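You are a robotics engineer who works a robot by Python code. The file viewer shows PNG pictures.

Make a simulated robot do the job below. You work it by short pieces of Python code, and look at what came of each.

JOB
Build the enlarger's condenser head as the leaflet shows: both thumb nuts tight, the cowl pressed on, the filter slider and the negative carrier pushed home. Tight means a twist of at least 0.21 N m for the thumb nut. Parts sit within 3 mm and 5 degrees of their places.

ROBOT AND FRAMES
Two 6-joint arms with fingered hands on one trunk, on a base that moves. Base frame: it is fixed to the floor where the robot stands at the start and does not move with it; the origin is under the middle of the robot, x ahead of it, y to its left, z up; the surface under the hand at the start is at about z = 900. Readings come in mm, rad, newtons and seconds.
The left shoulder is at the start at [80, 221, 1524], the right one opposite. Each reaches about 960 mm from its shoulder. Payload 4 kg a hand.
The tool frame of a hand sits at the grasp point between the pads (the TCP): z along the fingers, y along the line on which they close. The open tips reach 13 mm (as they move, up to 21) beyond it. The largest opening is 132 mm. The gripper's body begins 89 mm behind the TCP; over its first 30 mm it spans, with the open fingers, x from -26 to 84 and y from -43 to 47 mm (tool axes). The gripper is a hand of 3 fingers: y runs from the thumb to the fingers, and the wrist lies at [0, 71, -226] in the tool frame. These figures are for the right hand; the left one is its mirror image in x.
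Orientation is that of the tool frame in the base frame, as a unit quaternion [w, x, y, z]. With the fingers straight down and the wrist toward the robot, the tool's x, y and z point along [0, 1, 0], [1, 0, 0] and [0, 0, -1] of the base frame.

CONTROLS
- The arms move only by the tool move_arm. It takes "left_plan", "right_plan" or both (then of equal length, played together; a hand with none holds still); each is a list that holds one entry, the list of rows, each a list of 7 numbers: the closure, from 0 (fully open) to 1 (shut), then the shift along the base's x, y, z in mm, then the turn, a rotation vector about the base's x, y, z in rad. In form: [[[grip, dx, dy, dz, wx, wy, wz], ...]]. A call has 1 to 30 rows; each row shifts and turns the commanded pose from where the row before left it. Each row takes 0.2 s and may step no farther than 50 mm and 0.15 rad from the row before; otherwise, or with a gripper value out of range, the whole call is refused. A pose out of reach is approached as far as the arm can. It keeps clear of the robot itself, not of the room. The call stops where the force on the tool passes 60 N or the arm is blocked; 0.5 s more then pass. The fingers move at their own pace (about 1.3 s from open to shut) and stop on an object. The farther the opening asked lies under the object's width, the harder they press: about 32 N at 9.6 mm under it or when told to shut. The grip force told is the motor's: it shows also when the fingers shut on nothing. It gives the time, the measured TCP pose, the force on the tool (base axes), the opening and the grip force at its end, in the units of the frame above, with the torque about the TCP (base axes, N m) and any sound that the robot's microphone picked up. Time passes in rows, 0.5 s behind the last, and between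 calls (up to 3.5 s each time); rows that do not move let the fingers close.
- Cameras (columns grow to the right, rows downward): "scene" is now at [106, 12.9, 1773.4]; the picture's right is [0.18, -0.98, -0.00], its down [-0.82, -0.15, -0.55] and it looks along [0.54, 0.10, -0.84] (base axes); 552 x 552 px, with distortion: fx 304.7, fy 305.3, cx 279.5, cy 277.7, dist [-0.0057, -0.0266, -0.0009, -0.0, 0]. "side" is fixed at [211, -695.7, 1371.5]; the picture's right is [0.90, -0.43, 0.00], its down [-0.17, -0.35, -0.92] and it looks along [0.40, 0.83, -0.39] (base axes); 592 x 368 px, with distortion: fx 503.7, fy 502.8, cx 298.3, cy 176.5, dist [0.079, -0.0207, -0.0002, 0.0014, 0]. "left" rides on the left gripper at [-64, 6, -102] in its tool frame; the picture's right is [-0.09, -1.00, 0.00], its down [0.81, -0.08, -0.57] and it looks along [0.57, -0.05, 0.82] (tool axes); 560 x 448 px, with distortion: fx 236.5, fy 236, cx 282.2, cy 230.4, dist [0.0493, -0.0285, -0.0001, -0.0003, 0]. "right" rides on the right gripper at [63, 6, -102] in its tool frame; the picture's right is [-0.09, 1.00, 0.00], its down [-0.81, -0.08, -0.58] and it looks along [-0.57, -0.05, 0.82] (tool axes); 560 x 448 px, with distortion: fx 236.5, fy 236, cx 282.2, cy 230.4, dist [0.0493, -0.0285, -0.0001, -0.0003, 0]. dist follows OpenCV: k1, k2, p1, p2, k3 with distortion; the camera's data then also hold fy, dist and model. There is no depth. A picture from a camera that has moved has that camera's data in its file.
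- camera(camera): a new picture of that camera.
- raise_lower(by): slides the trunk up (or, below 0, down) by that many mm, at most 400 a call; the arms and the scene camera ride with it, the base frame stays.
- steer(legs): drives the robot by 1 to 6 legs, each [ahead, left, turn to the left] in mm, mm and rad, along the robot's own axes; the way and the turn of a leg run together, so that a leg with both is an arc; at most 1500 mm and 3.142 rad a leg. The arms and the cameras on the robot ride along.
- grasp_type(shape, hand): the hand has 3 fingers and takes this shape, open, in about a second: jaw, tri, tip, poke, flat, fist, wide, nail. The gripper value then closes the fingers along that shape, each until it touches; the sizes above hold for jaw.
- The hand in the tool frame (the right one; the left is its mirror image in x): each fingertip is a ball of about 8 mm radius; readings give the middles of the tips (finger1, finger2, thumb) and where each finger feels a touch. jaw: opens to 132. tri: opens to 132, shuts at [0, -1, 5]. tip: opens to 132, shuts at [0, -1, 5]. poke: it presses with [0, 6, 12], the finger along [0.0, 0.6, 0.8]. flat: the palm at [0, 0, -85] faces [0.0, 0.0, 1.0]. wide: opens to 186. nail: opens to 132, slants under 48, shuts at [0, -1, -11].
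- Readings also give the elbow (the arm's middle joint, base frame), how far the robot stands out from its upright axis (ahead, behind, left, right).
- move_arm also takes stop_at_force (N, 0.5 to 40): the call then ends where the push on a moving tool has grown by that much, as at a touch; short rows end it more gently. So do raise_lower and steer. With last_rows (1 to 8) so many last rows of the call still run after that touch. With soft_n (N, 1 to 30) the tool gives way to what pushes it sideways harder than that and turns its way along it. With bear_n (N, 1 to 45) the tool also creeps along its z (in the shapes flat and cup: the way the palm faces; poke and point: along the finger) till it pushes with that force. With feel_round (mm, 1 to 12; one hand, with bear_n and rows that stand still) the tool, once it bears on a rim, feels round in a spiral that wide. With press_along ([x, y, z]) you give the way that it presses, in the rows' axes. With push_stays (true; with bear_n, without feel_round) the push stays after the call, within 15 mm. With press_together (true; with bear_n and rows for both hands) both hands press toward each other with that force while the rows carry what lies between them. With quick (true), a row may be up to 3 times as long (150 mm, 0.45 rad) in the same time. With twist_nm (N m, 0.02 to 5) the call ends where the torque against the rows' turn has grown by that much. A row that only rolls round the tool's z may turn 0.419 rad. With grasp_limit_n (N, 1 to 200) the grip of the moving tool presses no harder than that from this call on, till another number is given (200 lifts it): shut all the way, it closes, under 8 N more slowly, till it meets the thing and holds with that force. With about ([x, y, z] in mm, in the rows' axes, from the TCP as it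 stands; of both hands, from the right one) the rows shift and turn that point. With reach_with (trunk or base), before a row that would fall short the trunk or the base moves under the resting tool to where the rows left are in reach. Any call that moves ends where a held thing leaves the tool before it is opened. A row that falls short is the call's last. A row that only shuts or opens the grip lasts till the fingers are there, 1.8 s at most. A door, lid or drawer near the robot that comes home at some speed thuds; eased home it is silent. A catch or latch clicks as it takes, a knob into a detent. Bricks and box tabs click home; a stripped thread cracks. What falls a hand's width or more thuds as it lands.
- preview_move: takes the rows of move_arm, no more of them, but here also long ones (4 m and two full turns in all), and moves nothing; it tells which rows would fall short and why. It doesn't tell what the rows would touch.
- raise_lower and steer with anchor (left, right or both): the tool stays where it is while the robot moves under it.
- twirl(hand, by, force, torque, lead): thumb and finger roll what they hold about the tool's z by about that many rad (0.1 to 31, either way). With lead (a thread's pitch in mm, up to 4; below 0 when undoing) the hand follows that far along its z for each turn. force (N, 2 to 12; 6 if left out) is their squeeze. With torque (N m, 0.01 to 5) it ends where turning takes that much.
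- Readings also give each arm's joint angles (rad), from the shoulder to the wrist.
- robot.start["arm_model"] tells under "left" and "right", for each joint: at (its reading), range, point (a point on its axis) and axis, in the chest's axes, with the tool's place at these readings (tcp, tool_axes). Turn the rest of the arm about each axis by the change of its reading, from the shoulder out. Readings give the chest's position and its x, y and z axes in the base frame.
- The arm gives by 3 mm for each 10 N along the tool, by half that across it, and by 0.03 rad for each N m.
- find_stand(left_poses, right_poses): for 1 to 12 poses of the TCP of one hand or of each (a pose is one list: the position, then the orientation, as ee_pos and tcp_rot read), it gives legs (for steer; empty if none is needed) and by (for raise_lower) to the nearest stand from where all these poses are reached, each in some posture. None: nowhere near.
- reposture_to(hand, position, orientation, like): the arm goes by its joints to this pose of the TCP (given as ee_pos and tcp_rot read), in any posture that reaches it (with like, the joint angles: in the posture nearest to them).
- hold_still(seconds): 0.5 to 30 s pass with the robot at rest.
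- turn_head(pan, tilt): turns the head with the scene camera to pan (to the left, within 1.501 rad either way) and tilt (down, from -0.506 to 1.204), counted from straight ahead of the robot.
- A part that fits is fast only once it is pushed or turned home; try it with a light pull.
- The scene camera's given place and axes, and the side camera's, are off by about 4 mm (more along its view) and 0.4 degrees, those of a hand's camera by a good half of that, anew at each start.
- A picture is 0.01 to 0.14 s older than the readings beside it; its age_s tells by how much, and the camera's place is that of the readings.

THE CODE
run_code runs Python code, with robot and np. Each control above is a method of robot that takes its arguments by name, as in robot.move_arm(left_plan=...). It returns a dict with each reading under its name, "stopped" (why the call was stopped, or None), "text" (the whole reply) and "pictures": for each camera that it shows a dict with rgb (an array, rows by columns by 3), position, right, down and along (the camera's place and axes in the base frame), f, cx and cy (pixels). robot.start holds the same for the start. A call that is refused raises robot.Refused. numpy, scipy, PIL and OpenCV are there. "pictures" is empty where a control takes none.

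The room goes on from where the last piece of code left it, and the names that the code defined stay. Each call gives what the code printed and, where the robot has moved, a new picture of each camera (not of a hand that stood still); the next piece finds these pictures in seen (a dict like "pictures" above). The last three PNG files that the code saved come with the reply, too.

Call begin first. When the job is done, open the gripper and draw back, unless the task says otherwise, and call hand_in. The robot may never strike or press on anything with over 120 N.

Request:
begin()

```text
The code runs in /workdir/runs/start0.
time_s: 0.0
left_ee_pos: [606.5, 221.4, 986.3]
left_tcp_rot: [0.176, 0.685, 0.685, 0.176]
left_ft_force: [-1.0, 0.0, -0.7]
left_ft_torque: [-0.02, 0.02, 0.02]
left_finger_gap: 131.8
left_grasp_force: 0.0
left_shape: jaw
left_fingertips: [[-12.5, 74.3, 5.4], [12.0, 74.3, 5.1], [0.0, -75.0, 4.4]]
left_joint angles: [0.0, 0.265, 0.0, 1.559, 0.0, -2.014, 0.0]
left_elbow: [216.1, 223.4, 1172.3]
right_ee_pos: [658.1, -174.4, 985.2]
right_tcp_rot: [0.0, 0.707, 0.707, -0.001]
right_ft_force: [0.1, 0.3, 0.6]
right_ft_torque: [-0.01, 0.01, -0.02]
right_finger_gap: 131.9
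right_grasp_force: 0.1
right_shape: jaw
right_fingertips: [[12.0, 73.8, 4.6], [-12.0, 74.4, 4.3], [0.2, -74.8, 4.4]]
right_joint angles: [-0.072, 0.939, 0.0, 0.386, 0.051, -2.019, 0.077]
right_elbow: [408.3, -198.5, 1336.0]
trunk travel left (down, up): [-777.0, 63.0]
robot x, y, heading: [0.2, -0.7, 0.0]
stands out: [787.0, 290.0, 293.0, 297.0]
chest position: [5.2, 0.2, 1524.0]
chest axes: [[1.0, 0.0, -0.0034], [0.0, 1.0, -0.0001], [0.0034, 0.0001, 1.0]]
head pan, tilt: [0.178, 0.988]
at 0 s; pictures: scene, right, left, side
```

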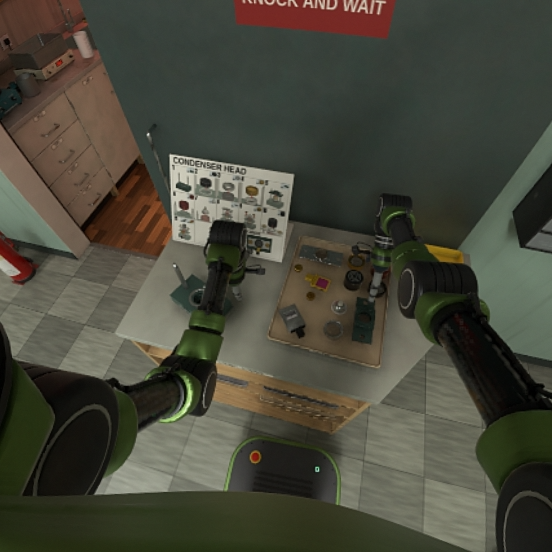

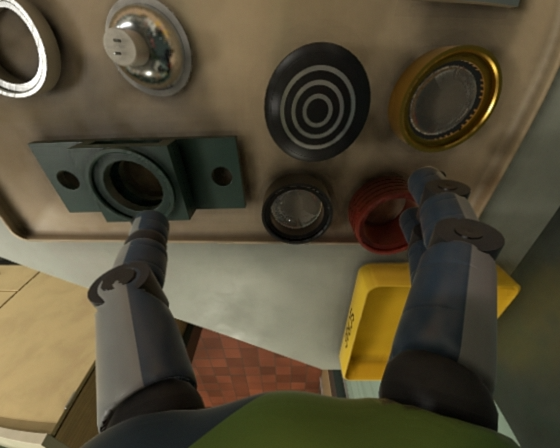

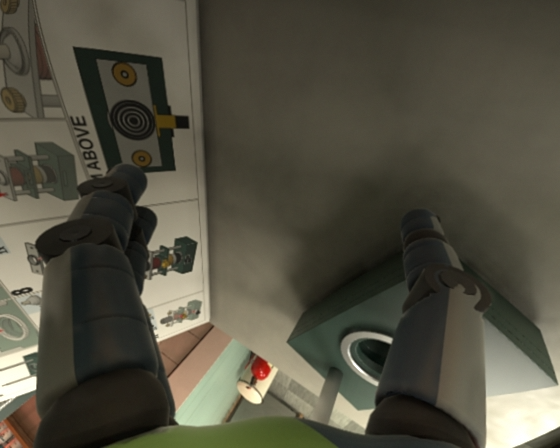

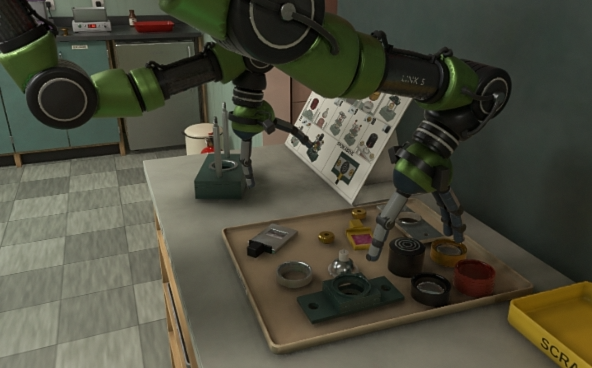

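```python
import numpy as np, cv2
from PIL import Image
from scipy.spatial.transform import Rotation as Rot
print(robot.start.keys())
for k,v in robot.start['pictures'].items():
    print(k,{kk:(vv if kk!='rgb' else vv.shape) for kk,vv in v.items()})
print(robot.start['arm_model'])
def save(img,name,box=None,s=1):
    if isinstance(img,dict): img=img['rgb']
    if box is not None: img=img[box[1]:box[3],box[0]:box[2]]
    im=Image.fromarray(np.ascontiguousarray(img).astype(np.uint8))
    im=im.resize((int(im.width*s),int(im.height*s)),Image.LANCZOS); im.save(name)
P=robot.start['pictures']
save(P['scene'],'a.png',(150,140,420,380),4)
save(P['side'],'b.png',(170,70,592,368),2.6)
```

```text
dict_keys(['stopped', 'text', 'time_s', 'left_ee_pos', 'left_tcp_rot', 'left_ft_force', 'left_ft_torque', 'left_finger_gap', 'left_grasp_force', 'left_shape', 'left_fingertips', 'left_joint angles', 'left_elbow', 'right_ee_pos', 'right_tcp_rot', 'right_ft_force', 'right_ft_torque', 'right_finger_gap', 'right_grasp_force', 'right_shape', 'right_fingertips', 'right_joint angles', 'right_elbow', 'trunk travel left (down, up)', 'robot x, y, heading', 'stands out', 'chest position', 'chest axes', 'head pan, tilt', 'pictures', 'arm_model'])
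scene {'position': array([ 106. ,   12.9, 1773.4]), 'right': array([ 1.779e-01, -9.840e-01, -5.000e-04]), 'down': array([-0.8231, -0.1486, -0.5481]), 'along': array([ 0.5393,  0.0979, -0.8364]), 'f': 304.7, 'cx': 279.5, 'cy': 277.7, 'fy': 305.3, 'dist': array([-0.0057, -0.0266, -0.0009, -0.    ,  0.    ]), 'model': 'radial', 'age_s': 0.042, 'rgb': (552, 552, 3)}
right {'position': array([ 665. , -110.8, 1087.6]), 'right': array([ 0.9956, -0.0936, -0.0017]), 'down': array([-0.0757, -0.8147,  0.575 ]), 'along': array([-0.0551, -0.5723, -0.8182]), 'f': 236.5, 'cx': 282.2, 'cy': 230.4, 'fy': 236.0, 'dist': array([ 0.0493, -0.0285, -0.0001, -0.0003,  0.    ]), 'model': 'radial', 'age_s': 0.027, 'rgb': (448, 560, 3)}
left {'position': array([ 562.6,  157.4, 1078.8]), 'right': array([-0.8724, -0.0926, -0.4798]), 'down': array([-0.3438,  0.814 ,  0.4681]), 'along': array([ 0.3472,  0.5735, -0.7421]), 'f': 236.5, 'cx': 282.2, 'cy': 230.4, 'fy': 236.0, 'dist': array([ 0.0493, -0.0285, -0.0001, -0.0003,  0.    ]), 'model': 'radial', 'age_s': 0.026, 'rgb': (448, 560, 3)}
side {'position': array([ 211. , -695.7, 1371.5]), 'right': array([ 0.9012, -0.4334,  0.    ]), 'down': array([-0.1672, -0.3477, -0.9226]), 'along': array([ 0.3998,  0.8314, -0.3859]), 'f': 503.7, 'cx': 298.3, 'cy': 176.5, 'fy': 502.8, 'dist': array([ 0.079 , -0.0207, -0.0002,  0.0014,  0.    ]), 'model': 'radial', 'age_s': 0.034, 'rgb': (368, 592, 3)}
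{'left': {'at': [0.0, 0.26477, 0.0, 1.55771, 0.0, -2.01428, 0.0], 'range': [[-1.8675, 1.8675], [-1.15192, 2.16421], [0.0, 0.0], [0.03491, 2.56563], [-2.86234, 2.86234], [-2.00713, 2.00713], [-3.00197, 3.00197]], 'point': [[74.5, 220.6, 104.0], [74.9, 220.6, 0.4], [104.7, 220.6, -108.1], [210.8, 220.7, -351.1], [326.3, 220.7, -360.2], [551.3, 220.7, -301.5], [538.2, 220.7, -370.3]], 'axis': [[-0.0034, -0.0001, 1.0], [0.0, -1.0, -0.0001], [0.0, 0.0, 0.0], [0.0, -1.0, -0.0001], [-0.9676, 0.0, -0.2523], [0.0, -1.0, -0.0002], [0.1872, -0.0002, 0.9823]], 'slides': [False, False, False, False, False, False, False], 'tcp': [599.7, 220.7, -533.0], 'tool_axes': [[0.0, 1.0, 0.0002], [0.8728, -0.0001, 0.488], [0.488, 0.0002, -0.8728]]}, 'right': {'at': [-0.07208, 0.93986, 0.0, 0.38572, 0.05114, -2.02004, 0.07749], 'range': [[-1.8675, 1.8675], [-1.15192, 2.16421], [0.0, 0.0], [0.03491, 2.56563], [-2.86234, 2.86234], [-2.00713, 2.00713], [-3.00197, 3.00197]], 'point': [[74.5, -221.1, 104.0], [74.9, -221.0, 0.4], [165.7, -214.5, -65.7], [399.8, -197.6, -189.1], [496.7, -190.6, -252.2], [722.0, -174.4, -307.9], [677.2, -174.4, -361.8]], 'axis': [[0.0034, 0.0001, -1.0], [0.0719, -0.9974, 0.0001], [0.0, 0.0, 0.0], [0.0719, -0.9974, 0.0001], [0.9684, 0.0698, -0.2395], [0.0596, -0.997, -0.0496], [-0.6388, 0.0001, -0.7694]], 'slides': [False, False, False, False, False, False, False], 'tcp': [652.4, -174.4, -533.9], 'tool_axes': [[0.0, 1.0, 0.0001], [1.0, 0.0, 0.0052], [0.0052, 0.0001, -1.0]]}}
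at 0 s; pictures: a.png, b.png
```

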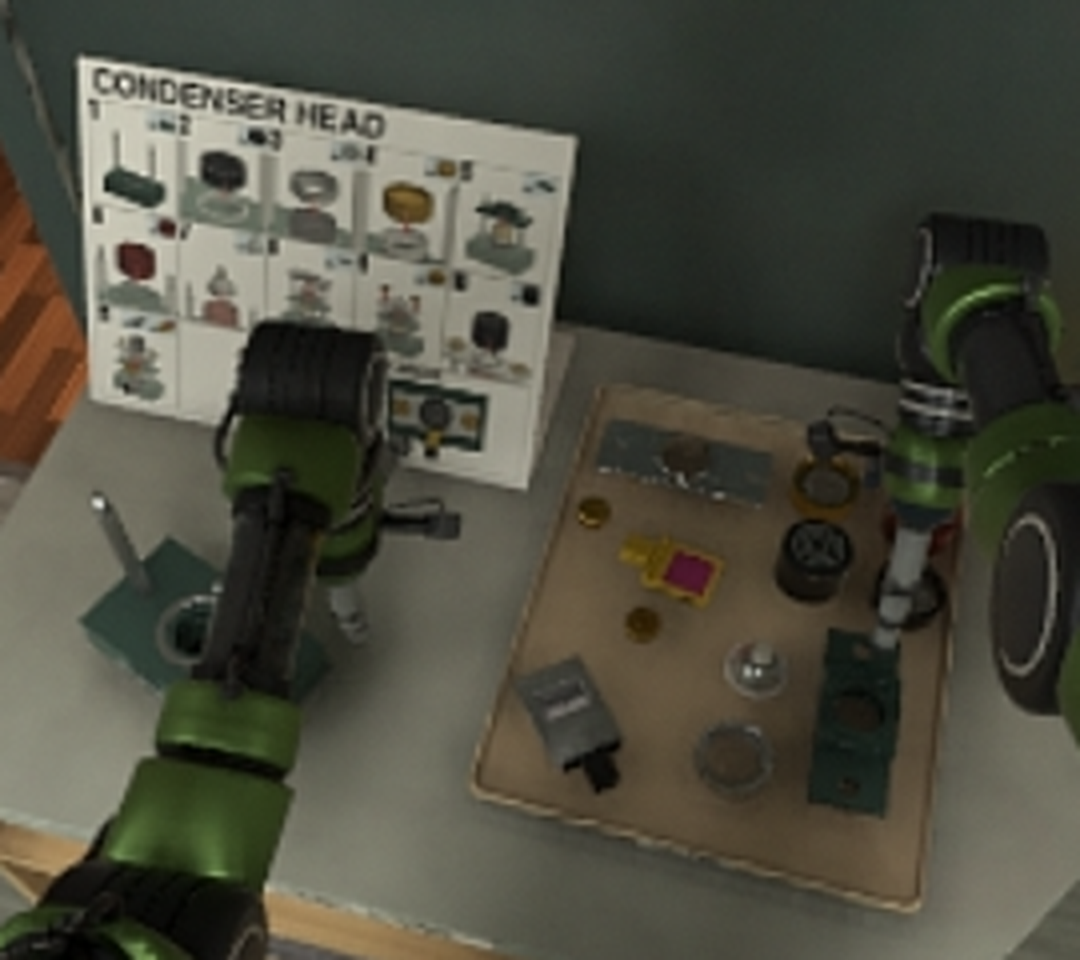

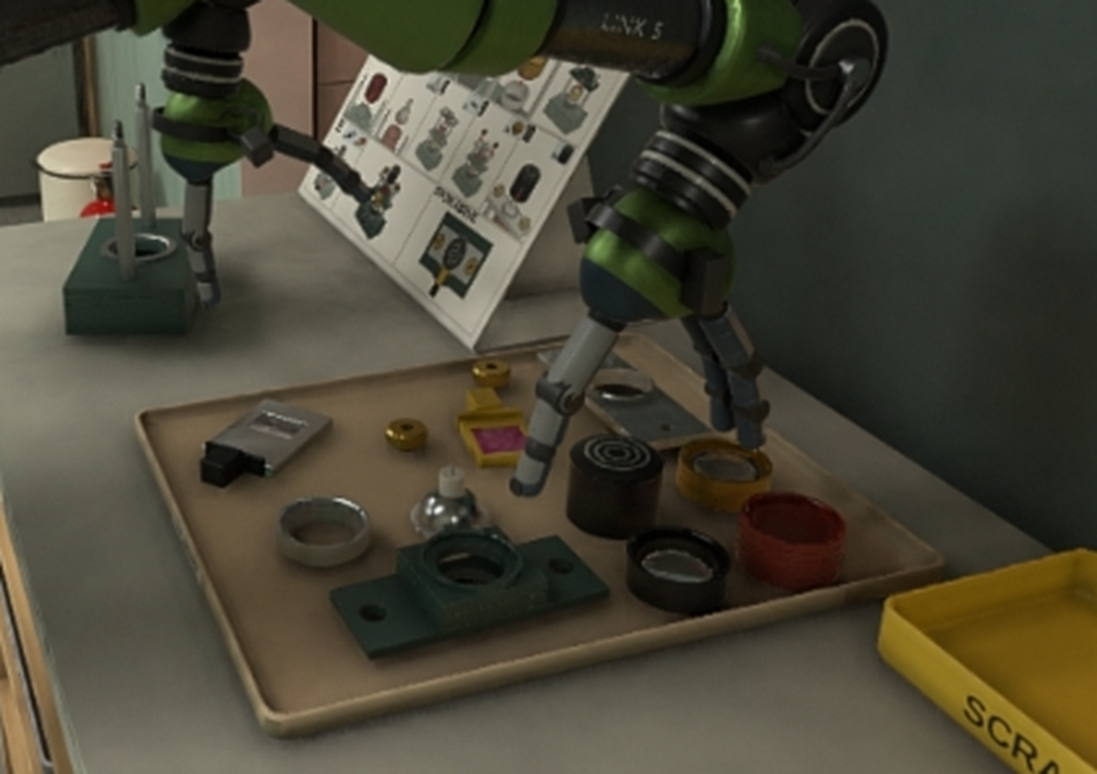

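```python
np.set_printoptions(precision=2,suppress=True,linewidth=160)
def Kmat(c): return np.array([[c['f'],0,c['cx']],[0,c['fy'],c['cy']],[0,0,1.]])
def Rcam(c): return np.array([c['right'],c['down'],c['along']]).T
def ray(c,uv):
    p=cv2.undistortPointsIter(np.array(uv,float).reshape(-1,1,2),Kmat(c),np.array(c['dist'],float),None,None,(3,50,1e-9)).reshape(-1,2)
    d=(Rcam(c)@np.c_[p,np.ones(len(p))].T).T
    d/=np.linalg.norm(d,axis=1)[:,None]
    return d[0] if np.ndim(uv)==1 else d
def onz(c,uv,z):
    d=ray(c,uv); o=np.array(c['position'])
    t=(z-o[2])/d[...,2]
    return o+d*np.asarray(t)[...,None]
def proj(c,X):
    X=np.array(X,float); Y=(X.reshape(-1,3)-c['position'])@Rcam(c)
    uv,_=cv2.projectPoints(Y,np.zeros(3),np.zeros(3),Kmat(c),np.array(c['dist'],float))
    uv=uv.reshape(-1,2)
    return uv[0] if X.ndim==1 else uv
def tri(obs):
    A=np.zeros((3,3));b=np.zeros(3)
    for c,uv in obs:
        d=ray(c,uv);M=np.eye(3)-np.outer(d,d);A+=M;b+=M@c['position']
    X=np.linalg.solve(A,b)
    return X,[np.round(proj(c,X)-uv,1) for c,uv in obs]
def q2R(q): return Rot.from_quat([q[1],q[2],q[3],q[0]]).as_matrix()
def R2q(R):
    q=Rot.from_matrix(R).as_quat(); return [float(q[3]),float(q[0]),float(q[1]),float(q[2])]
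S=P['scene'];D=P['side']
f=lambda u,v:(150+u/4,140+v/4)
g=lambda u,v:(170+u/2.6,70+v/2.6)
print('leaflet BR',tri([(S,f(528,490)),(D,g(473,349))]))
print('leaflet BL',tri([(S,f(90,400)),(D,g(299,190))]))
print('post',tri([(S,f(100,497)),(D,g(141,87))]))
print('tray',tri([(S,f(475,792)),(D,g(138,412))]),tri([(S,f(918,910)),(D,g(268,725))]))
print('nut',tri([(S,f(643,622)),(D,g(406,430))]),tri([(S,f(594,512)),(D,g(490,370))]))
print('cowl',tri([(S,f(818,548)),(D,g(617,454))]))
for n,uv in dict(a=(80,622),b=(170,538),c=(330,665)).items(): print(n,onz(S,f(*uv),940))
```

```text
leaflet BR (array([727.26, 116.88, 908.54]), [array([-0. ,  0.1]), array([ 0.2, -0.1])])
leaflet BL (array([758.07, 532.21, 910.3 ]), [array([ 0.2, -0.5]), array([-0.6,  0.5])])
post (array([ 545.33,  389.81, 1081.43]), [array([ 0.1, -0.3]), array([-0.3,  0.2])])
tray (array([440.95, 105.84, 922.78]), [array([ 0.1, -0.5]), array([-0.7,  0.4])]) (array([ 407.4 , -217.96,  917.59]), [array([-0.1,  1. ]), array([ 1.8, -1.1])])
nut (array([603.36,   1.66, 922.99]), [array([-0.1,  0.4]), array([ 0.6, -0.4])]) (array([704.53,  55.86, 922.3 ]), [array([-0. ,  0.1]), array([ 0.2, -0.1])])
cowl (array([ 680.01, -128.48,  953.04]), [array([-0. ,  0.1]), array([ 0.2, -0.1])])
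a [515.97 438.39 940.  ]
b [604.75 394.79 940.  ]
c [514.26 234.33 940.  ]
at 0 s; pictures: none, as the robot has not moved
```

```python
st=dict(robot.start)
G={'left':0.0,'right':0.0}
def upd(r):
    for k,v in r.items():
        if k not in('pictures',): st[k]=v
    return r
def pos(h): return np.array(st[h+'_ee_pos'],float)
def rot(h): return q2R(np.array(st[h+'_tcp_rot'],float))
def rep(h,r=None):
    r=r or st
    R=rot(h)
    print(h,'pos',pos(h),'z',R[:,2].round(3),'y',R[:,1].round(3),'F',st[h+'_ft_force'],'T',st[h+'_ft_torque'],'gap',st[h+'_finger_gap'],'gf',st[h+'_grasp_force'],'stop:',st.get('stopped'))
def rows_to(h,p=None,R=None,grip=None,step=35,astep=0.12,n=None):
    p0=pos(h);R0=rot(h)
    d=np.zeros(3) if p is None else np.array(p,float)-p0
    w=np.zeros(3) if R is None else Rot.from_matrix(R@R0.T).as_rotvec()
    if n is None: n=max(1,int(np.ceil(max(np.linalg.norm(d)/step,np.linalg.norm(w)/astep))))
    g=G[h] if grip is None else grip
    return [[float(g)]+[float(x) for x in d/n]+[float(x) for x in w/n] for i in range(n)]
def play(h,rows,verbose=True,**kw):
    for i in range(0,len(rows),30):
        r=upd(robot.move_arm(**{h+'_plan':[rows[i:i+30]]},**kw))
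        G[h]=rows[min(i+29,len(rows)-1)][0]
        if r['stopped']: break
    if verbose: rep(h)
    return r
def go(h,p=None,R=None,grip=None,step=35,astep=0.12,n=None,verbose=True,**kw):
    return play(h,rows_to(h,p,R,grip,step,astep,n),verbose,**kw)
def by(h,d,**kw): return go(h,pos(h)+np.array(d,float),**kw)
def prev(h,p=None,R=None):
    r=robot.preview_move(**{h+'_plan':[rows_to(h,p,R)[:30]]}); print(r['text']); return r
def Rdown(yaw_deg,tilt=None):
    # fingers down; tool y (thumb->fingers) at yaw from base x
    a=np.radians(yaw_deg)
    y=np.array([np.cos(a),np.sin(a),0]);z=np.array([0,0,-1.]);x=np.cross(y,z)
    return np.array([x,y,z]).T
def cam(n):
    r=robot.camera(camera=n); return r['pictures'][n]
r=by('left',[0,0,220])
print(r['text'])
```

```text
left pos [606.8 221.1 989.3] z [ 0.49  0.   -0.87] y [ 0.87 -0.    0.49] F [0.2, 0.0, -0.2] T [0.02, 0.0, 0.0] gap 131.8 gf 0.1 stop: None
time_s: 1.6
left_ee_pos: [606.8, 221.1, 989.3]
left_tcp_rot: [0.178, 0.684, 0.684, 0.179]
left_ft_force: [0.2, 0.0, -0.2]
left_ft_torque: [0.02, 0.0, 0.0]
left_finger_gap: 131.8
left_grasp_force: 0.1
left_shape: jaw
left_fingertips: [[-12.5, 74.3, 5.4], [12.0, 74.3, 5.1], [0.0, -75.0, 4.4]]
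left_joint angles: [-0.002, 0.26, 0.0, 1.567, -0.002, -2.012, 0.0]
left_elbow: [213.3, 221.1, 1175.0]
left hand out of reach, approached as far as the arm can: row 1 (row 1: joint 5 at its end (1 is at the shoulder); short by 30.0 mm and 0.0 rad)
right_ee_pos: [658.5, -174.6, 985.3]
right_tcp_rot: [-0.001, 0.707, 0.707, -0.002]
right_ft_force: [0.6, -0.4, 0.8]
right_ft_torque: [-0.04, 0.01, 0.0]
right_finger_gap: 131.9
right_grasp_force: 0.2
right_shape: jaw
right_fingertips: [[12.0, 73.8, 4.6], [-12.0, 74.4, 4.3], [0.2, -74.8, 4.4]]
right_joint angles: [-0.072, 0.951, 0.0, 0.361, 0.051, -2.009, 0.077]
right_elbow: [408.5, -198.4, 1337.3]
left joints allow a turn about the tool's z of: [2.967, -2.967]
trunk travel left (down, up): [-777.0, 63.0]
robot x, y, heading: [0.2, -0.7, 0.0]
stands out: [788.0, 290.0, 293.0, 297.0]
chest position: [5.3, 0.2, 1524.0]
chest axes: [[1.0, 0.0, -0.0034], [0.0, 1.0, -0.0001], [0.0034, 0.0001, 1.0]]
head pan, tilt: [0.178, 0.988]
at 2 s; pictures: scene, side
```

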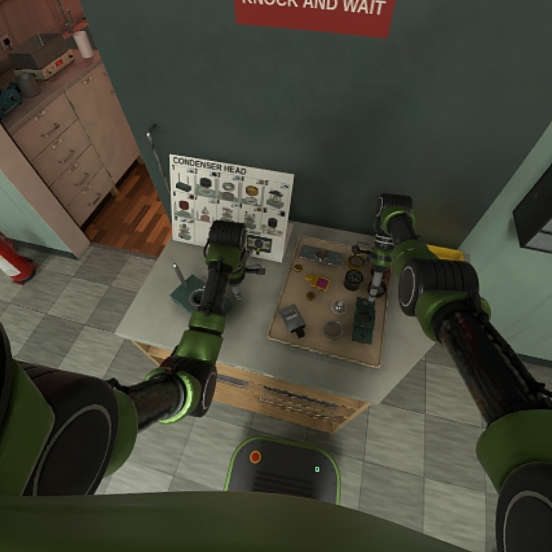

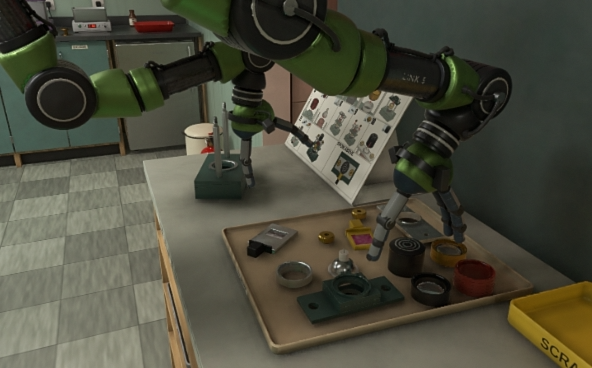

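```python
from scipy.optimize import least_squares
AM=robot.start['arm_model']
JI=[0,1,3,4,5,6]
def fk(h,q,chest=None,full=False):
    m=AM[h]; R=np.eye(3); t=np.zeros(3); pts=[]
    for i in range(7):
        p=np.array(m['point'][i]); pts.append(R@p+t)
        if i==2: continue
        a=np.array(m['axis'][i]);a=a/np.linalg.norm(a)
        Ri=Rot.from_rotvec(a*(q[i]-m['at'][i])).as_matrix()
        t=t+R@(p-Ri@p); R=R@Ri
    cp=np.array(st['chest position']) if chest is None else np.array(chest)
    CA=np.array(st['chest axes']).T
    P_=cp+CA@(R@np.array(m['tcp'])+t); R_=CA@R@np.array(m['tool_axes']).T
    if full: return P_,R_,[cp+CA@p for p in pts]
    return P_,R_
def ik(h,p,R,q0=None,chest=None):
    rg=np.array(AM[h]['range'])[JI]
    q0=np.array(st[h+'_joint angles'] if q0 is None else q0,float)
    def res(x):
        q=np.zeros(7);q[JI]=x
        P_,R_=fk(h,q,chest)
        return np.r_[(P_-p)/200,Rot.from_matrix(R_@R.T).as_rotvec()]
    s=least_squares(res,np.clip(q0[JI],rg[:,0]+1e-3,rg[:,1]-1e-3),bounds=(rg[:,0],rg[:,1]),max_nfev=40)
    q=np.zeros(7);q[JI]=s.x
    marg=np.min(np.minimum(s.x-rg[:,0],rg[:,1]-s.x))
    return q,np.linalg.norm(s.fun),marg
for h in('left','right'):
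    print(fk(h,st[h+'_joint angles']),pos(h))
import time
t0=time.time()
for h,p in(('right',[560,-80,930]),('right',[520,330,1100]),('left',[520,330,1100]),('left',[560,-80,930])):
    print(h,p)
    for yaw in range(-180,180,30):
        out=[]
        for q0 in([0,.5,0,1.2,0,-1,0],[0,.5,0,1.2,1,-1,2],[0,.5,0,1.2,-1,-1,-2],[0,.5,0,1.2,0,1,0]):
            q,e,m=ik(h,np.array(p,float),Rdown(yaw),q0)
            if e<1e-3 and not any(np.allclose(q,o,atol=.02) for o in out): out.append(q)
        print(yaw,out)
print(time.time()-t0)
```

```text
(array([602.86, 220.27, 990.17]), array([[ 0.  ,  0.87,  0.49],
       [ 1.  , -0.  ,  0.  ],
       [ 0.  ,  0.49, -0.87]])) [606.8 221.1 989.3]
(array([ 655.76, -174.29,  987.34]), array([[ 0.,  1., -0.],
       [ 1., -0., -0.],
       [-0., -0., -1.]])) [ 658.5 -174.6  985.3]
right [560, -80, 930]
-180 [array([-0.33,  0.14,  0.  ,  1.54, -0.25, -1.02, -2.75])]
-150 [array([-0.25,  0.13,  0.  ,  1.54,  0.21, -1.01,  2.81])]
-120 [array([-0.18,  0.19,  0.  ,  1.47,  0.55, -1.22,  2.2 ]), array([-0.18,  0.19,  0.  ,  1.47, -2.59,  1.22, -0.95])]
-90 [array([-0.15,  0.28,  0.  ,  1.34,  0.69, -1.52,  1.72]), array([-0.14,  0.28,  0.  ,  1.34, -2.45,  1.52, -1.42])]
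-60 [array([-0.15,  0.39,  0.  ,  1.18,  0.66, -1.81,  1.28]), array([-0.15,  0.39,  0.  ,  1.18, -2.48,  1.81, -1.86])]
-30 []
0 []
30 []
60 []
90 [array([-0.42,  0.4 ,  0.  ,  1.16, -0.65, -1.83, -1.24]), array([-0.42,  0.4 ,  0.  ,  1.16,  2.49,  1.83,  1.9 ])]
120 [array([-0.43,  0.29,  0.  ,  1.33, -0.69, -1.55, -1.68]), array([-0.43,  0.29,  0.  ,  1.33,  2.45,  1.55,  1.46])]
150 [array([-0.4 ,  0.2 ,  0.  ,  1.46, -0.57, -1.24, -2.15]), array([-0.4 ,  0.2 ,  0.  ,  1.46,  2.57,  1.24,  0.99])]
right [520, 330, 1100]
-180 [array([-0.98,  0.91,  0.  ,  0.78, -0.59, -1.3 , -2.11]), array([-0.98,  0.91,  0.  ,  0.78,  2.55,  1.3 ,  1.03])]
-150 [array([-0.94,  0.81,  0.  ,  0.97, -0.29, -1.14, -2.69])]
-120 [array([-0.88,  0.79,  0.  ,  1.  ,  0.12, -1.11,  2.96])]
-90 [array([-0.83,  0.85,  0.  ,  0.88,  0.48, -1.22,  2.35]), array([-0.83,  0.85,  0.  ,  0.88, -2.66,  1.22, -0.79])]
-60 [array([-0.8 ,  1.02,  0.  ,  0.55,  0.68, -1.4 ,  1.79]), array([-0.8 ,  1.02,  0.  ,  0.55, -2.46,  1.4 , -1.35])]
-30 []
0 []
30 []
60 []
90 []
120 []
150 []
left [520, 330, 1100]
-180 [array([ 0.29,  0.13,  0.  ,  2.07,  0.18, -1.52,  2.91])]
-150 [array([ 0.19,  0.13,  0.  ,  2.06, -0.21, -1.52, -2.87])]
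-120 [array([ 0.12,  0.18,  0.  ,  2.  , -0.55, -1.69, -2.42]), array([0.12, 0.18, 0.  , 2.  , 2.6 , 1.69, 0.73])]
-90 [array([ 0.09,  0.26,  0.  ,  1.88, -0.76, -1.95, -2.02]), array([0.09, 0.26, 0.  , 1.88, 2.38, 1.95, 1.12])]
-60 []
-30 []
0 []
30 []
60 []
90 []
120 [array([ 0.4 ,  0.26,  0.  ,  1.89,  0.75, -1.93,  2.05]), array([ 0.4 ,  0.26,  0.  ,  1.89, -2.39,  1.93, -1.09])]
150 [array([ 0.36,  0.18,  0.  ,  2.  ,  0.53, -1.68,  2.45]), array([ 0.36,  0.18,  0.  ,  2.  , -2.62,  1.68, -0.7 ])]
left [560, -80, 930]
-180 [array([-0.63,  0.35,  0.  ,  1.24, -0.45, -1.05, -2.39])]
-150 [array([-0.68,  0.45,  0.  ,  1.1 , -0.67, -1.32, -1.84]), array([-0.68,  0.45,  0.  ,  1.1 ,  2.47,  1.32,  1.3 ])]
-120 [array([-0.68,  0.58,  0.  ,  0.88, -0.69, -1.59, -1.38]), array([-0.68,  0.58,  0.  ,  0.88,  2.45,  1.59,  1.77])]
-90 [array([-0.66,  0.76,  0.  ,  0.56, -0.54, -1.76, -0.89]), array([-0.66,  0.76,  0.  ,  0.56,  2.6 ,  1.76,  2.25])]
-60 []
-30 []
0 []
30 [array([-0.46,  0.73,  0.  ,  0.62,  0.57, -1.75,  0.96]), array([-0.46,  0.73,  0.  ,  0.62, -2.57,  1.75, -2.18])]
60 [array([-0.44,  0.56,  0.  ,  0.91,  0.7 , -1.55,  1.44]), array([-0.44,  0.56,  0.  ,  0.91, -2.45,  1.55, -1.7 ])]
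90 [array([-0.45,  0.43,  0.  ,  1.12,  0.65, -1.28,  1.91]), array([-0.45,  0.43,  0.  ,  1.12, -2.49,  1.28, -1.23])]
120 [array([-0.49,  0.34,  0.  ,  1.26,  0.41, -1.02,  2.48]), array([-0.49,  0.34,  0.  ,  1.26, -2.73,  1.02, -0.66])]
150 []
13.752598285675049
at 2 s; pictures: none, as the robot has not moved
```

```python
def Ry(deg): return Rot.from_euler('y',deg,degrees=True).as_matrix()
def Rz(deg): return Rot.from_euler('z',deg,degrees=True).as_matrix()
def Rx(deg): return Rot.from_euler('x',deg,degrees=True).as_matrix()
def check(h,p,R,n=6):
    q=np.array(st[h+'_joint angles']);p0=pos(h);R0=rot(h)
    w=Rot.from_matrix(R@R0.T).as_rotvec()
    for t in np.linspace(0,1,n+1)[1:]:
        q,e,m=ik(h,p0+(np.array(p)-p0)*t,Rot.from_rotvec(w*t).as_matrix()@R0,q)
        print(round(t,2),q,round(e,4),round(m,2))
tp=pos('left')+[-10,-30,220];tR=Ry(-30)@rot('left')
check('left',tp,tR)
prev('left',tp,tR);
```

```text
0.17 [-0.01  0.22  0.    1.7  -0.   -2.01  0.01] 0.0197 0.0
0.33 [-0.02  0.18  0.    1.84 -0.   -2.01  0.02] 0.0302 0.0
0.5 [-0.04  0.16  0.    1.95 -0.   -2.01  0.03] 0.0353 0.0
0.67 [-0.05  0.14  0.    2.06 -0.01 -2.01  0.05] 0.0368 0.0
0.83 [-0.07  0.14  0.    2.15 -0.02 -2.01  0.06] 0.0361 0.0
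1.0 [-0.08  0.14  0.    2.23 -0.03 -2.01  0.06] 0.034 0.0
left hand would fall short: row 1, 2, 5 (row 1: joint 5 at its end (1 is at the shoulder); short by 23.0 mm and 0.052 rad; the last pose is in reach with the trunk moved by 50.0 mm; with reach_with the robot looks for a place from which the rows are in reach)
left fingertips at the last pose, as now bent (base frame): [[638.0, 179.0, 1270.0], [638.0, 203.0, 1270.0], [561.0, 191.0, 1143.0]]
at 2 s; pictures: scene, side
```

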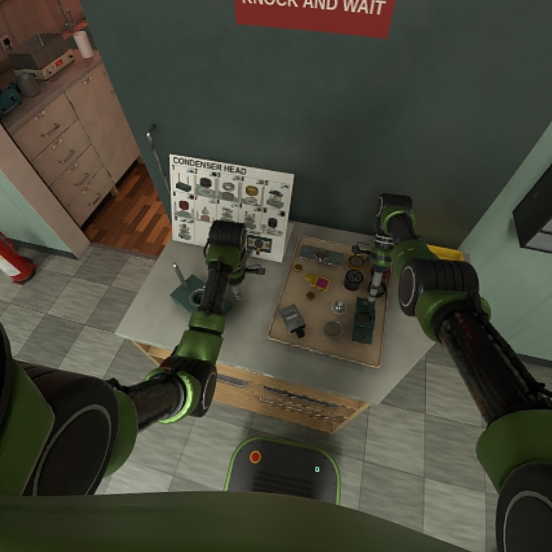

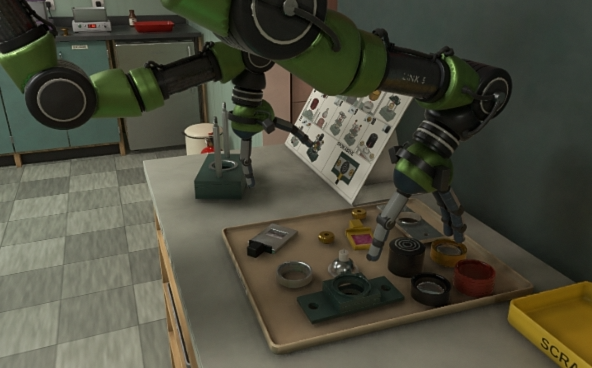

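```python
upd(robot.raise_lower(by=50)); rep('left');rep('right')
tp=pos('left')+[0,-20,170];tR=Ry(-38)@rot('left')
check('left',tp,tR)
go('left',tp,tR,astep=0.08)
print(st['text'])
```

```text
left pos [ 605.9  220.4 1038.1] z [ 0.49  0.   -0.87] y [ 0.87 -0.    0.49] F [-0.5, -0.4, 0.4] T [0.02, -0.02, 0.01] gap 131.8 gf 0.0 stop: None
right pos [ 659.1 -174.3 1035.6] z [-0. -0. -1.] y [ 1. -0. -0.] F [-1.2, 0.9, 0.9] T [0.0, 0.02, -0.03] gap 131.9 gf 0.0 stop: None
0.17 [-0.01  0.21  0.    1.69 -0.   -1.98  0.01] 0.0 0.02
0.33 [-0.02  0.17  0.    1.81 -0.   -1.95  0.02] 0.0 0.06
0.5 [-0.03  0.12  0.    1.92 -0.01 -1.9   0.03] 0.0 0.11
0.67 [-0.04  0.08  0.    2.01 -0.01 -1.84  0.03] 0.0 0.17
0.83 [-0.05  0.05  0.    2.09 -0.02 -1.77  0.04] 0.0 0.23
1.0 [-0.06  0.01  0.    2.16 -0.03 -1.7   0.05] 0.0 0.31
left pos [ 605.3  201.7 1208.5] z [ 0.92  0.   -0.39] y [0.39 0.   0.92] F [-0.2, 0.8, -0.3] T [0.0, -0.05, -0.02] gap 131.8 gf 0.1 stop: None
time_s: 5.6
left_ee_pos: [605.3, 201.7, 1208.5]
left_tcp_rot: [0.39, 0.589, 0.59, 0.391]
left_ft_force: [-0.2, 0.8, -0.3]
left_ft_torque: [0.0, -0.05, -0.02]
left_finger_gap: 131.8
left_grasp_force: 0.1
left_shape: jaw
left_fingertips: [[-12.5, 74.3, 5.4], [12.0, 74.3, 5.1], [0.0, -75.0, 4.4]]
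left_joint angles: [-0.058, 0.003, 0.0, 2.176, -0.028, -1.703, 0.049]
left_elbow: [121.4, 222.2, 1198.8]
right_ee_pos: [658.6, -174.3, 1036.0]
right_tcp_rot: [-0.001, 0.707, 0.707, -0.002]
right_ft_force: [0.6, 0.9, -0.2]
right_ft_torque: [-0.01, 0.0, 0.02]
right_finger_gap: 131.9
right_grasp_force: 0.0
right_shape: jaw
right_fingertips: [[12.0, 73.8, 4.6], [-12.0, 74.4, 4.3], [0.2, -74.8, 4.4]]
right_joint angles: [-0.072, 0.944, 0.0, 0.38, 0.051, -2.021, 0.077]
right_elbow: [409.9, -198.5, 1384.4]
left joints allow a turn about the tool's z of: [2.967, -2.793]
trunk travel left (down, up): [-827.0, 13.0]
robot x, y, heading: [0.2, -0.7, 0.0]
stands out: [788.0, 290.0, 297.0, 297.0]
chest position: [4.9, 0.2, 1572.9]
chest axes: [[1.0, 0.0, -0.0031], [0.0, 1.0, -0.0001], [0.0031, 0.0001, 1.0]]
head pan, tilt: [0.178, 0.988]
at 6 s; pictures: scene, right, left, side
```

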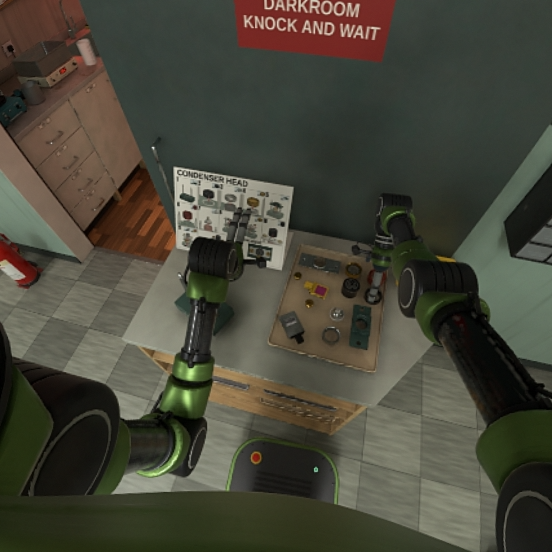

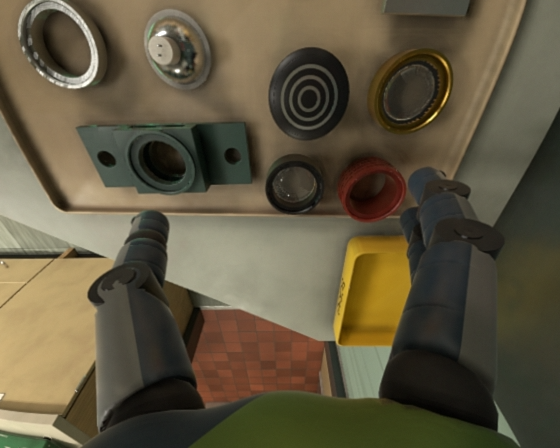

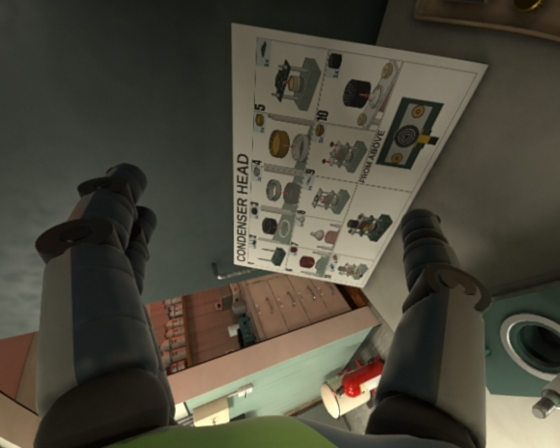

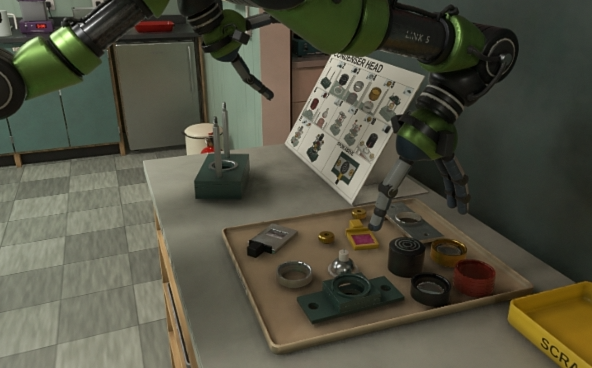

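```python
L=seen['left'];S=seen['scene'];D=seen['side']
TR=tri([(L,(232,23)),(S,(293,186)),(D,(423,76))]);TL=tri([(L,(234,263)),(S,(174,167))])
BR=tri([(L,(487,65)),(S,(281,270)),(D,(352,204))]);BL=tri([(L,(364,288)),(D,(285,143))])
print(TR,TL,BR,BL,sep='\n')
TR,TL,BR,BL=TR[0],TL[0],BR[0],BL[0]
def leaf(c,u0=0,u1=1,v0=0,v1=1,s=3):
    W=np.linalg.norm(TR-TL);H=np.linalg.norm(TL-BL)
    u,v=np.meshgrid(np.linspace(u0,u1,int(W*(u1-u0)*s)),np.linspace(v0,v1,int(H*(v1-v0)*s)))
    X=((1-v)*(1-u))[...,None]*TL+((1-v)*u)[...,None]*TR+(v*(1-u))[...,None]*BL+(v*u)[...,None]*BR
    uv=proj(c,X.reshape(-1,3)).reshape(u.shape+(2,)).astype(np.float32)
    return cv2.remap(c['rgb'],uv[...,0],uv[...,1],cv2.INTER_CUBIC)
save(leaf(L),'a.png')
```

```text
(array([ 876.38,  109.15, 1167.45]), [array([-0. ,  0.8]), array([-0.1,  0.9]), array([ 1., -1.])])
(array([ 907.35,  519.38, 1167.29]), [array([0.6, 1. ]), array([ 0.6, -0.5])])
(array([730.56, 120.58, 907.23]), [array([1.4, 0.5]), array([ 0. , -0.1]), array([ 0.5, -0.3])])
(array([759.31, 529.92, 912.4 ]), [array([0.1, 0.2]), array([0.1, 0. ])])
at 6 s; pictures: a.png
```

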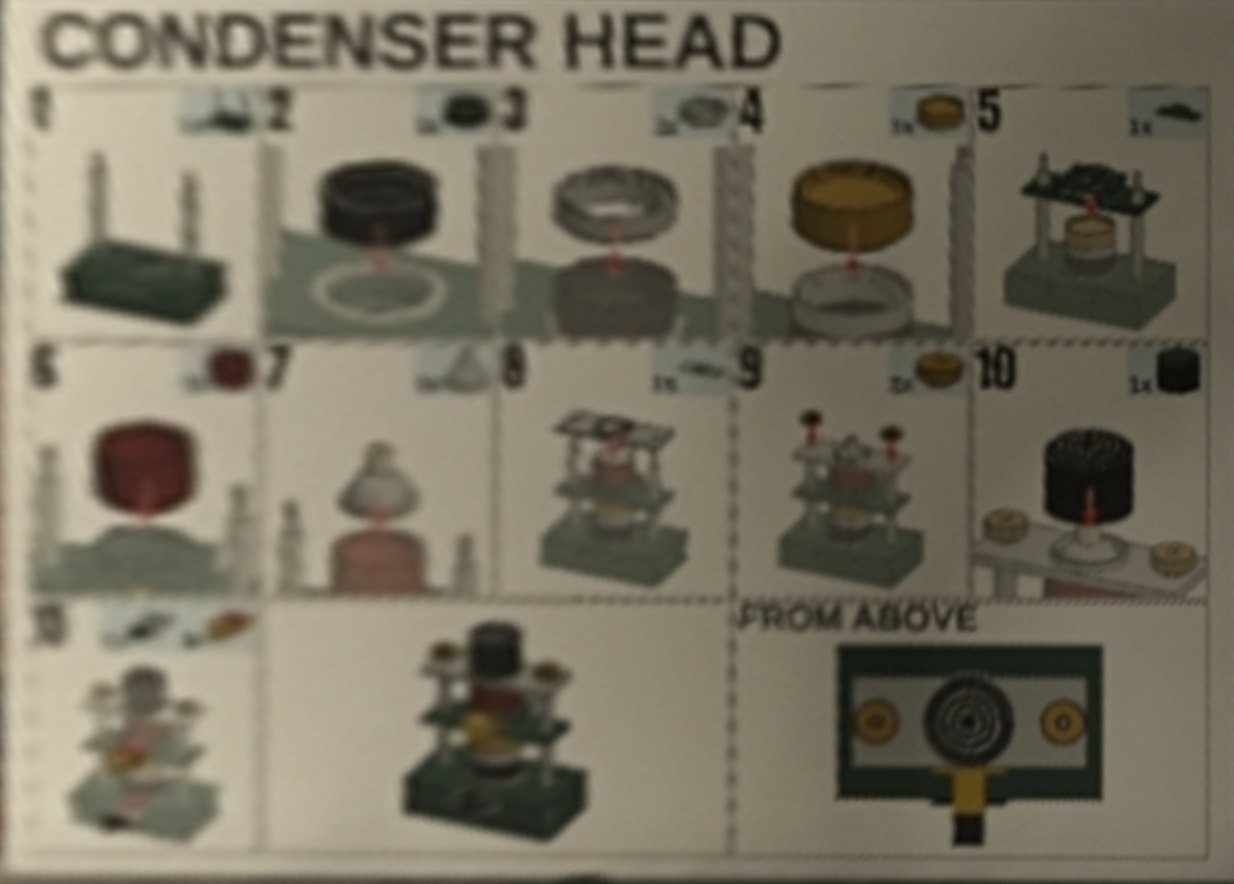

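```python
ex=(TR-TL+BR-BL);ex/=np.linalg.norm(ex);eu=(TL-BL+TR-BR);eu/=np.linalg.norm(eu);nrm=np.cross(ex,eu);print(ex,eu,nrm)
def LP(u,v): return (1-v)*(1-u)*TL+(1-v)*u*TR+v*(1-u)*BL+v*u*BR
Rl=np.array([np.cross(eu,-nrm),eu,-nrm]).T
print(Rl,rot('left'))
def viewpose(u,v,d=165,R=None):
    R=Rl if R is None else R
    C=LP(u,v)+nrm*d
    return C-R@np.array([-64,6,-102.]),R
for u,v in((0.85,.3),(0.6,.3),(0.3,.3),(0.3,.6),(0.6,.6),(0.85,.6)):
    p,R=viewpose(u,v);q,e,m=ik('left',p,R);print(p,q,round(e,4),round(m,2),fk('left',q,full=True)[2][5],fk('left',q,full=True)[2][3])
```

```text
[-0.07 -1.   -0.01] [ 0.5  -0.04  0.87] [-0.87  0.06  0.5 ]
[[ 0.07  0.5   0.87]
 [ 1.   -0.04 -0.06]
 [ 0.    0.87 -0.5 ]] [[-0.    0.39  0.92]
 [ 1.    0.    0.  ]
 [ 0.    0.92 -0.39]]
[ 784.17  241.92 1115.82] [ 0.06  0.47  0.    1.31  0.04 -1.43 -0.13] 0.0 0.58 [ 623.77  252.91 1289.28] [ 281.96  232.77 1255.22]
[ 791.74  344.41 1116.18] [ 0.24  0.54  0.    1.2   0.11 -1.4  -0.31] 0.0 0.61 [ 631.34  355.4  1289.64] [ 297.59  273.98 1270.12]
[ 800.84  467.4  1116.61] [ 0.43  0.71  0.    0.9   0.17 -1.3  -0.52] 0.0 0.71 [ 640.44  478.38 1290.07] [ 328.51  335.1  1313.99]
[ 756.62  470.64 1039.67] [ 0.47  0.6   0.    0.88  0.19 -1.17 -0.59] 0.0 0.83 [ 596.22  481.62 1213.12] [ 295.65  329.85 1284.01]
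[ 747.73  347.73 1038.76] [ 0.27  0.41  0.    1.18  0.12 -1.26 -0.35] 0.0 0.75 [ 587.33  358.72 1212.21] [ 256.67  268.89 1243.76]
[ 740.32  245.31 1038.  ] [ 0.07  0.33  0.    1.29  0.05 -1.28 -0.15] 0.0 0.73 [ 579.92  256.3  1211.46] [ 237.23  232.01 1230.83]
at 6 s; pictures: none, as the robot has not moved
```

```python
LV={}
for i,(u,v) in enumerate(((0.85,.28),(0.55,.28),(0.25,.28),(0.25,.6),(0.55,.6),(0.82,.6))):
    p,R=viewpose(u,v,d=175)
    r=go('left',p,R,step=30)
    if r['stopped']: break
    LV[i]=cam('left')
save(np.hstack([leaf(LV[2],0,.4,.08,.42,4.5),leaf(LV[1],.4,.7,.08,.42,4.5),leaf(LV[0],.7,1,.08,.42,4.5)]),'a.png')
save(np.hstack([leaf(LV[3],0,.4,.37,.7,4.5),leaf(LV[4],.4,.7,.37,.7,4.5),leaf(LV[5],.7,1,.37,.7,4.5)]),'b.png')
save(np.hstack([leaf(LV[3],0,.25,.66,1,4.5),leaf(LV[4],.25,.6,.66,1,4.5),leaf(LV[5],.6,1,.66,1,4.5)]),'c.png')
```

```text
left pos [ 777.3  241.9 1126. ] z [ 0.87 -0.06 -0.49] y [ 0.49 -0.04  0.87] F [0.0, 0.1, -0.4] T [0.01, -0.01, 0.02] gap 131.8 gf 0.0 stop: None
left pos [ 790.   367.  1125.6] z [ 0.87 -0.07 -0.49] y [ 0.49 -0.03  0.87] F [0.3, -0.7, 0.0] T [-0.01, 0.01, 0.01] gap 131.8 gf 0.1 stop: None
left pos [ 795.5  488.  1127.1] z [ 0.86 -0.06 -0.5 ] y [ 0.5  -0.03  0.87] F [-0.2, -0.1, 0.9] T [0.0, -0.03, -0.02] gap 131.8 gf 0.0 stop: None
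left pos [ 750.9  489.3 1045.3] z [ 0.86 -0.06 -0.5 ] y [ 0.5  -0.03  0.87] F [0.0, -0.2, -0.1] T [-0.03, 0.03, 0.01] gap 131.8 gf 0.0 stop: None
left pos [ 740.7  368.  1043.6] z [ 0.86 -0.06 -0.5 ] y [ 0.5  -0.05  0.87] F [0.2, 0.7, 1.0] T [-0.01, 0.01, 0.01] gap 131.8 gf 0.0 stop: None
left pos [ 729.7  260.7 1043. ] z [ 0.87 -0.06 -0.5 ] y [ 0.49 -0.03  0.87] F [0.4, -0.6, 0.2] T [0.03, -0.02, -0.02] gap 131.8 gf 0.1 stop: None
at 16 s; pictures: scene, left, side, a.png, b.png, c.png
```

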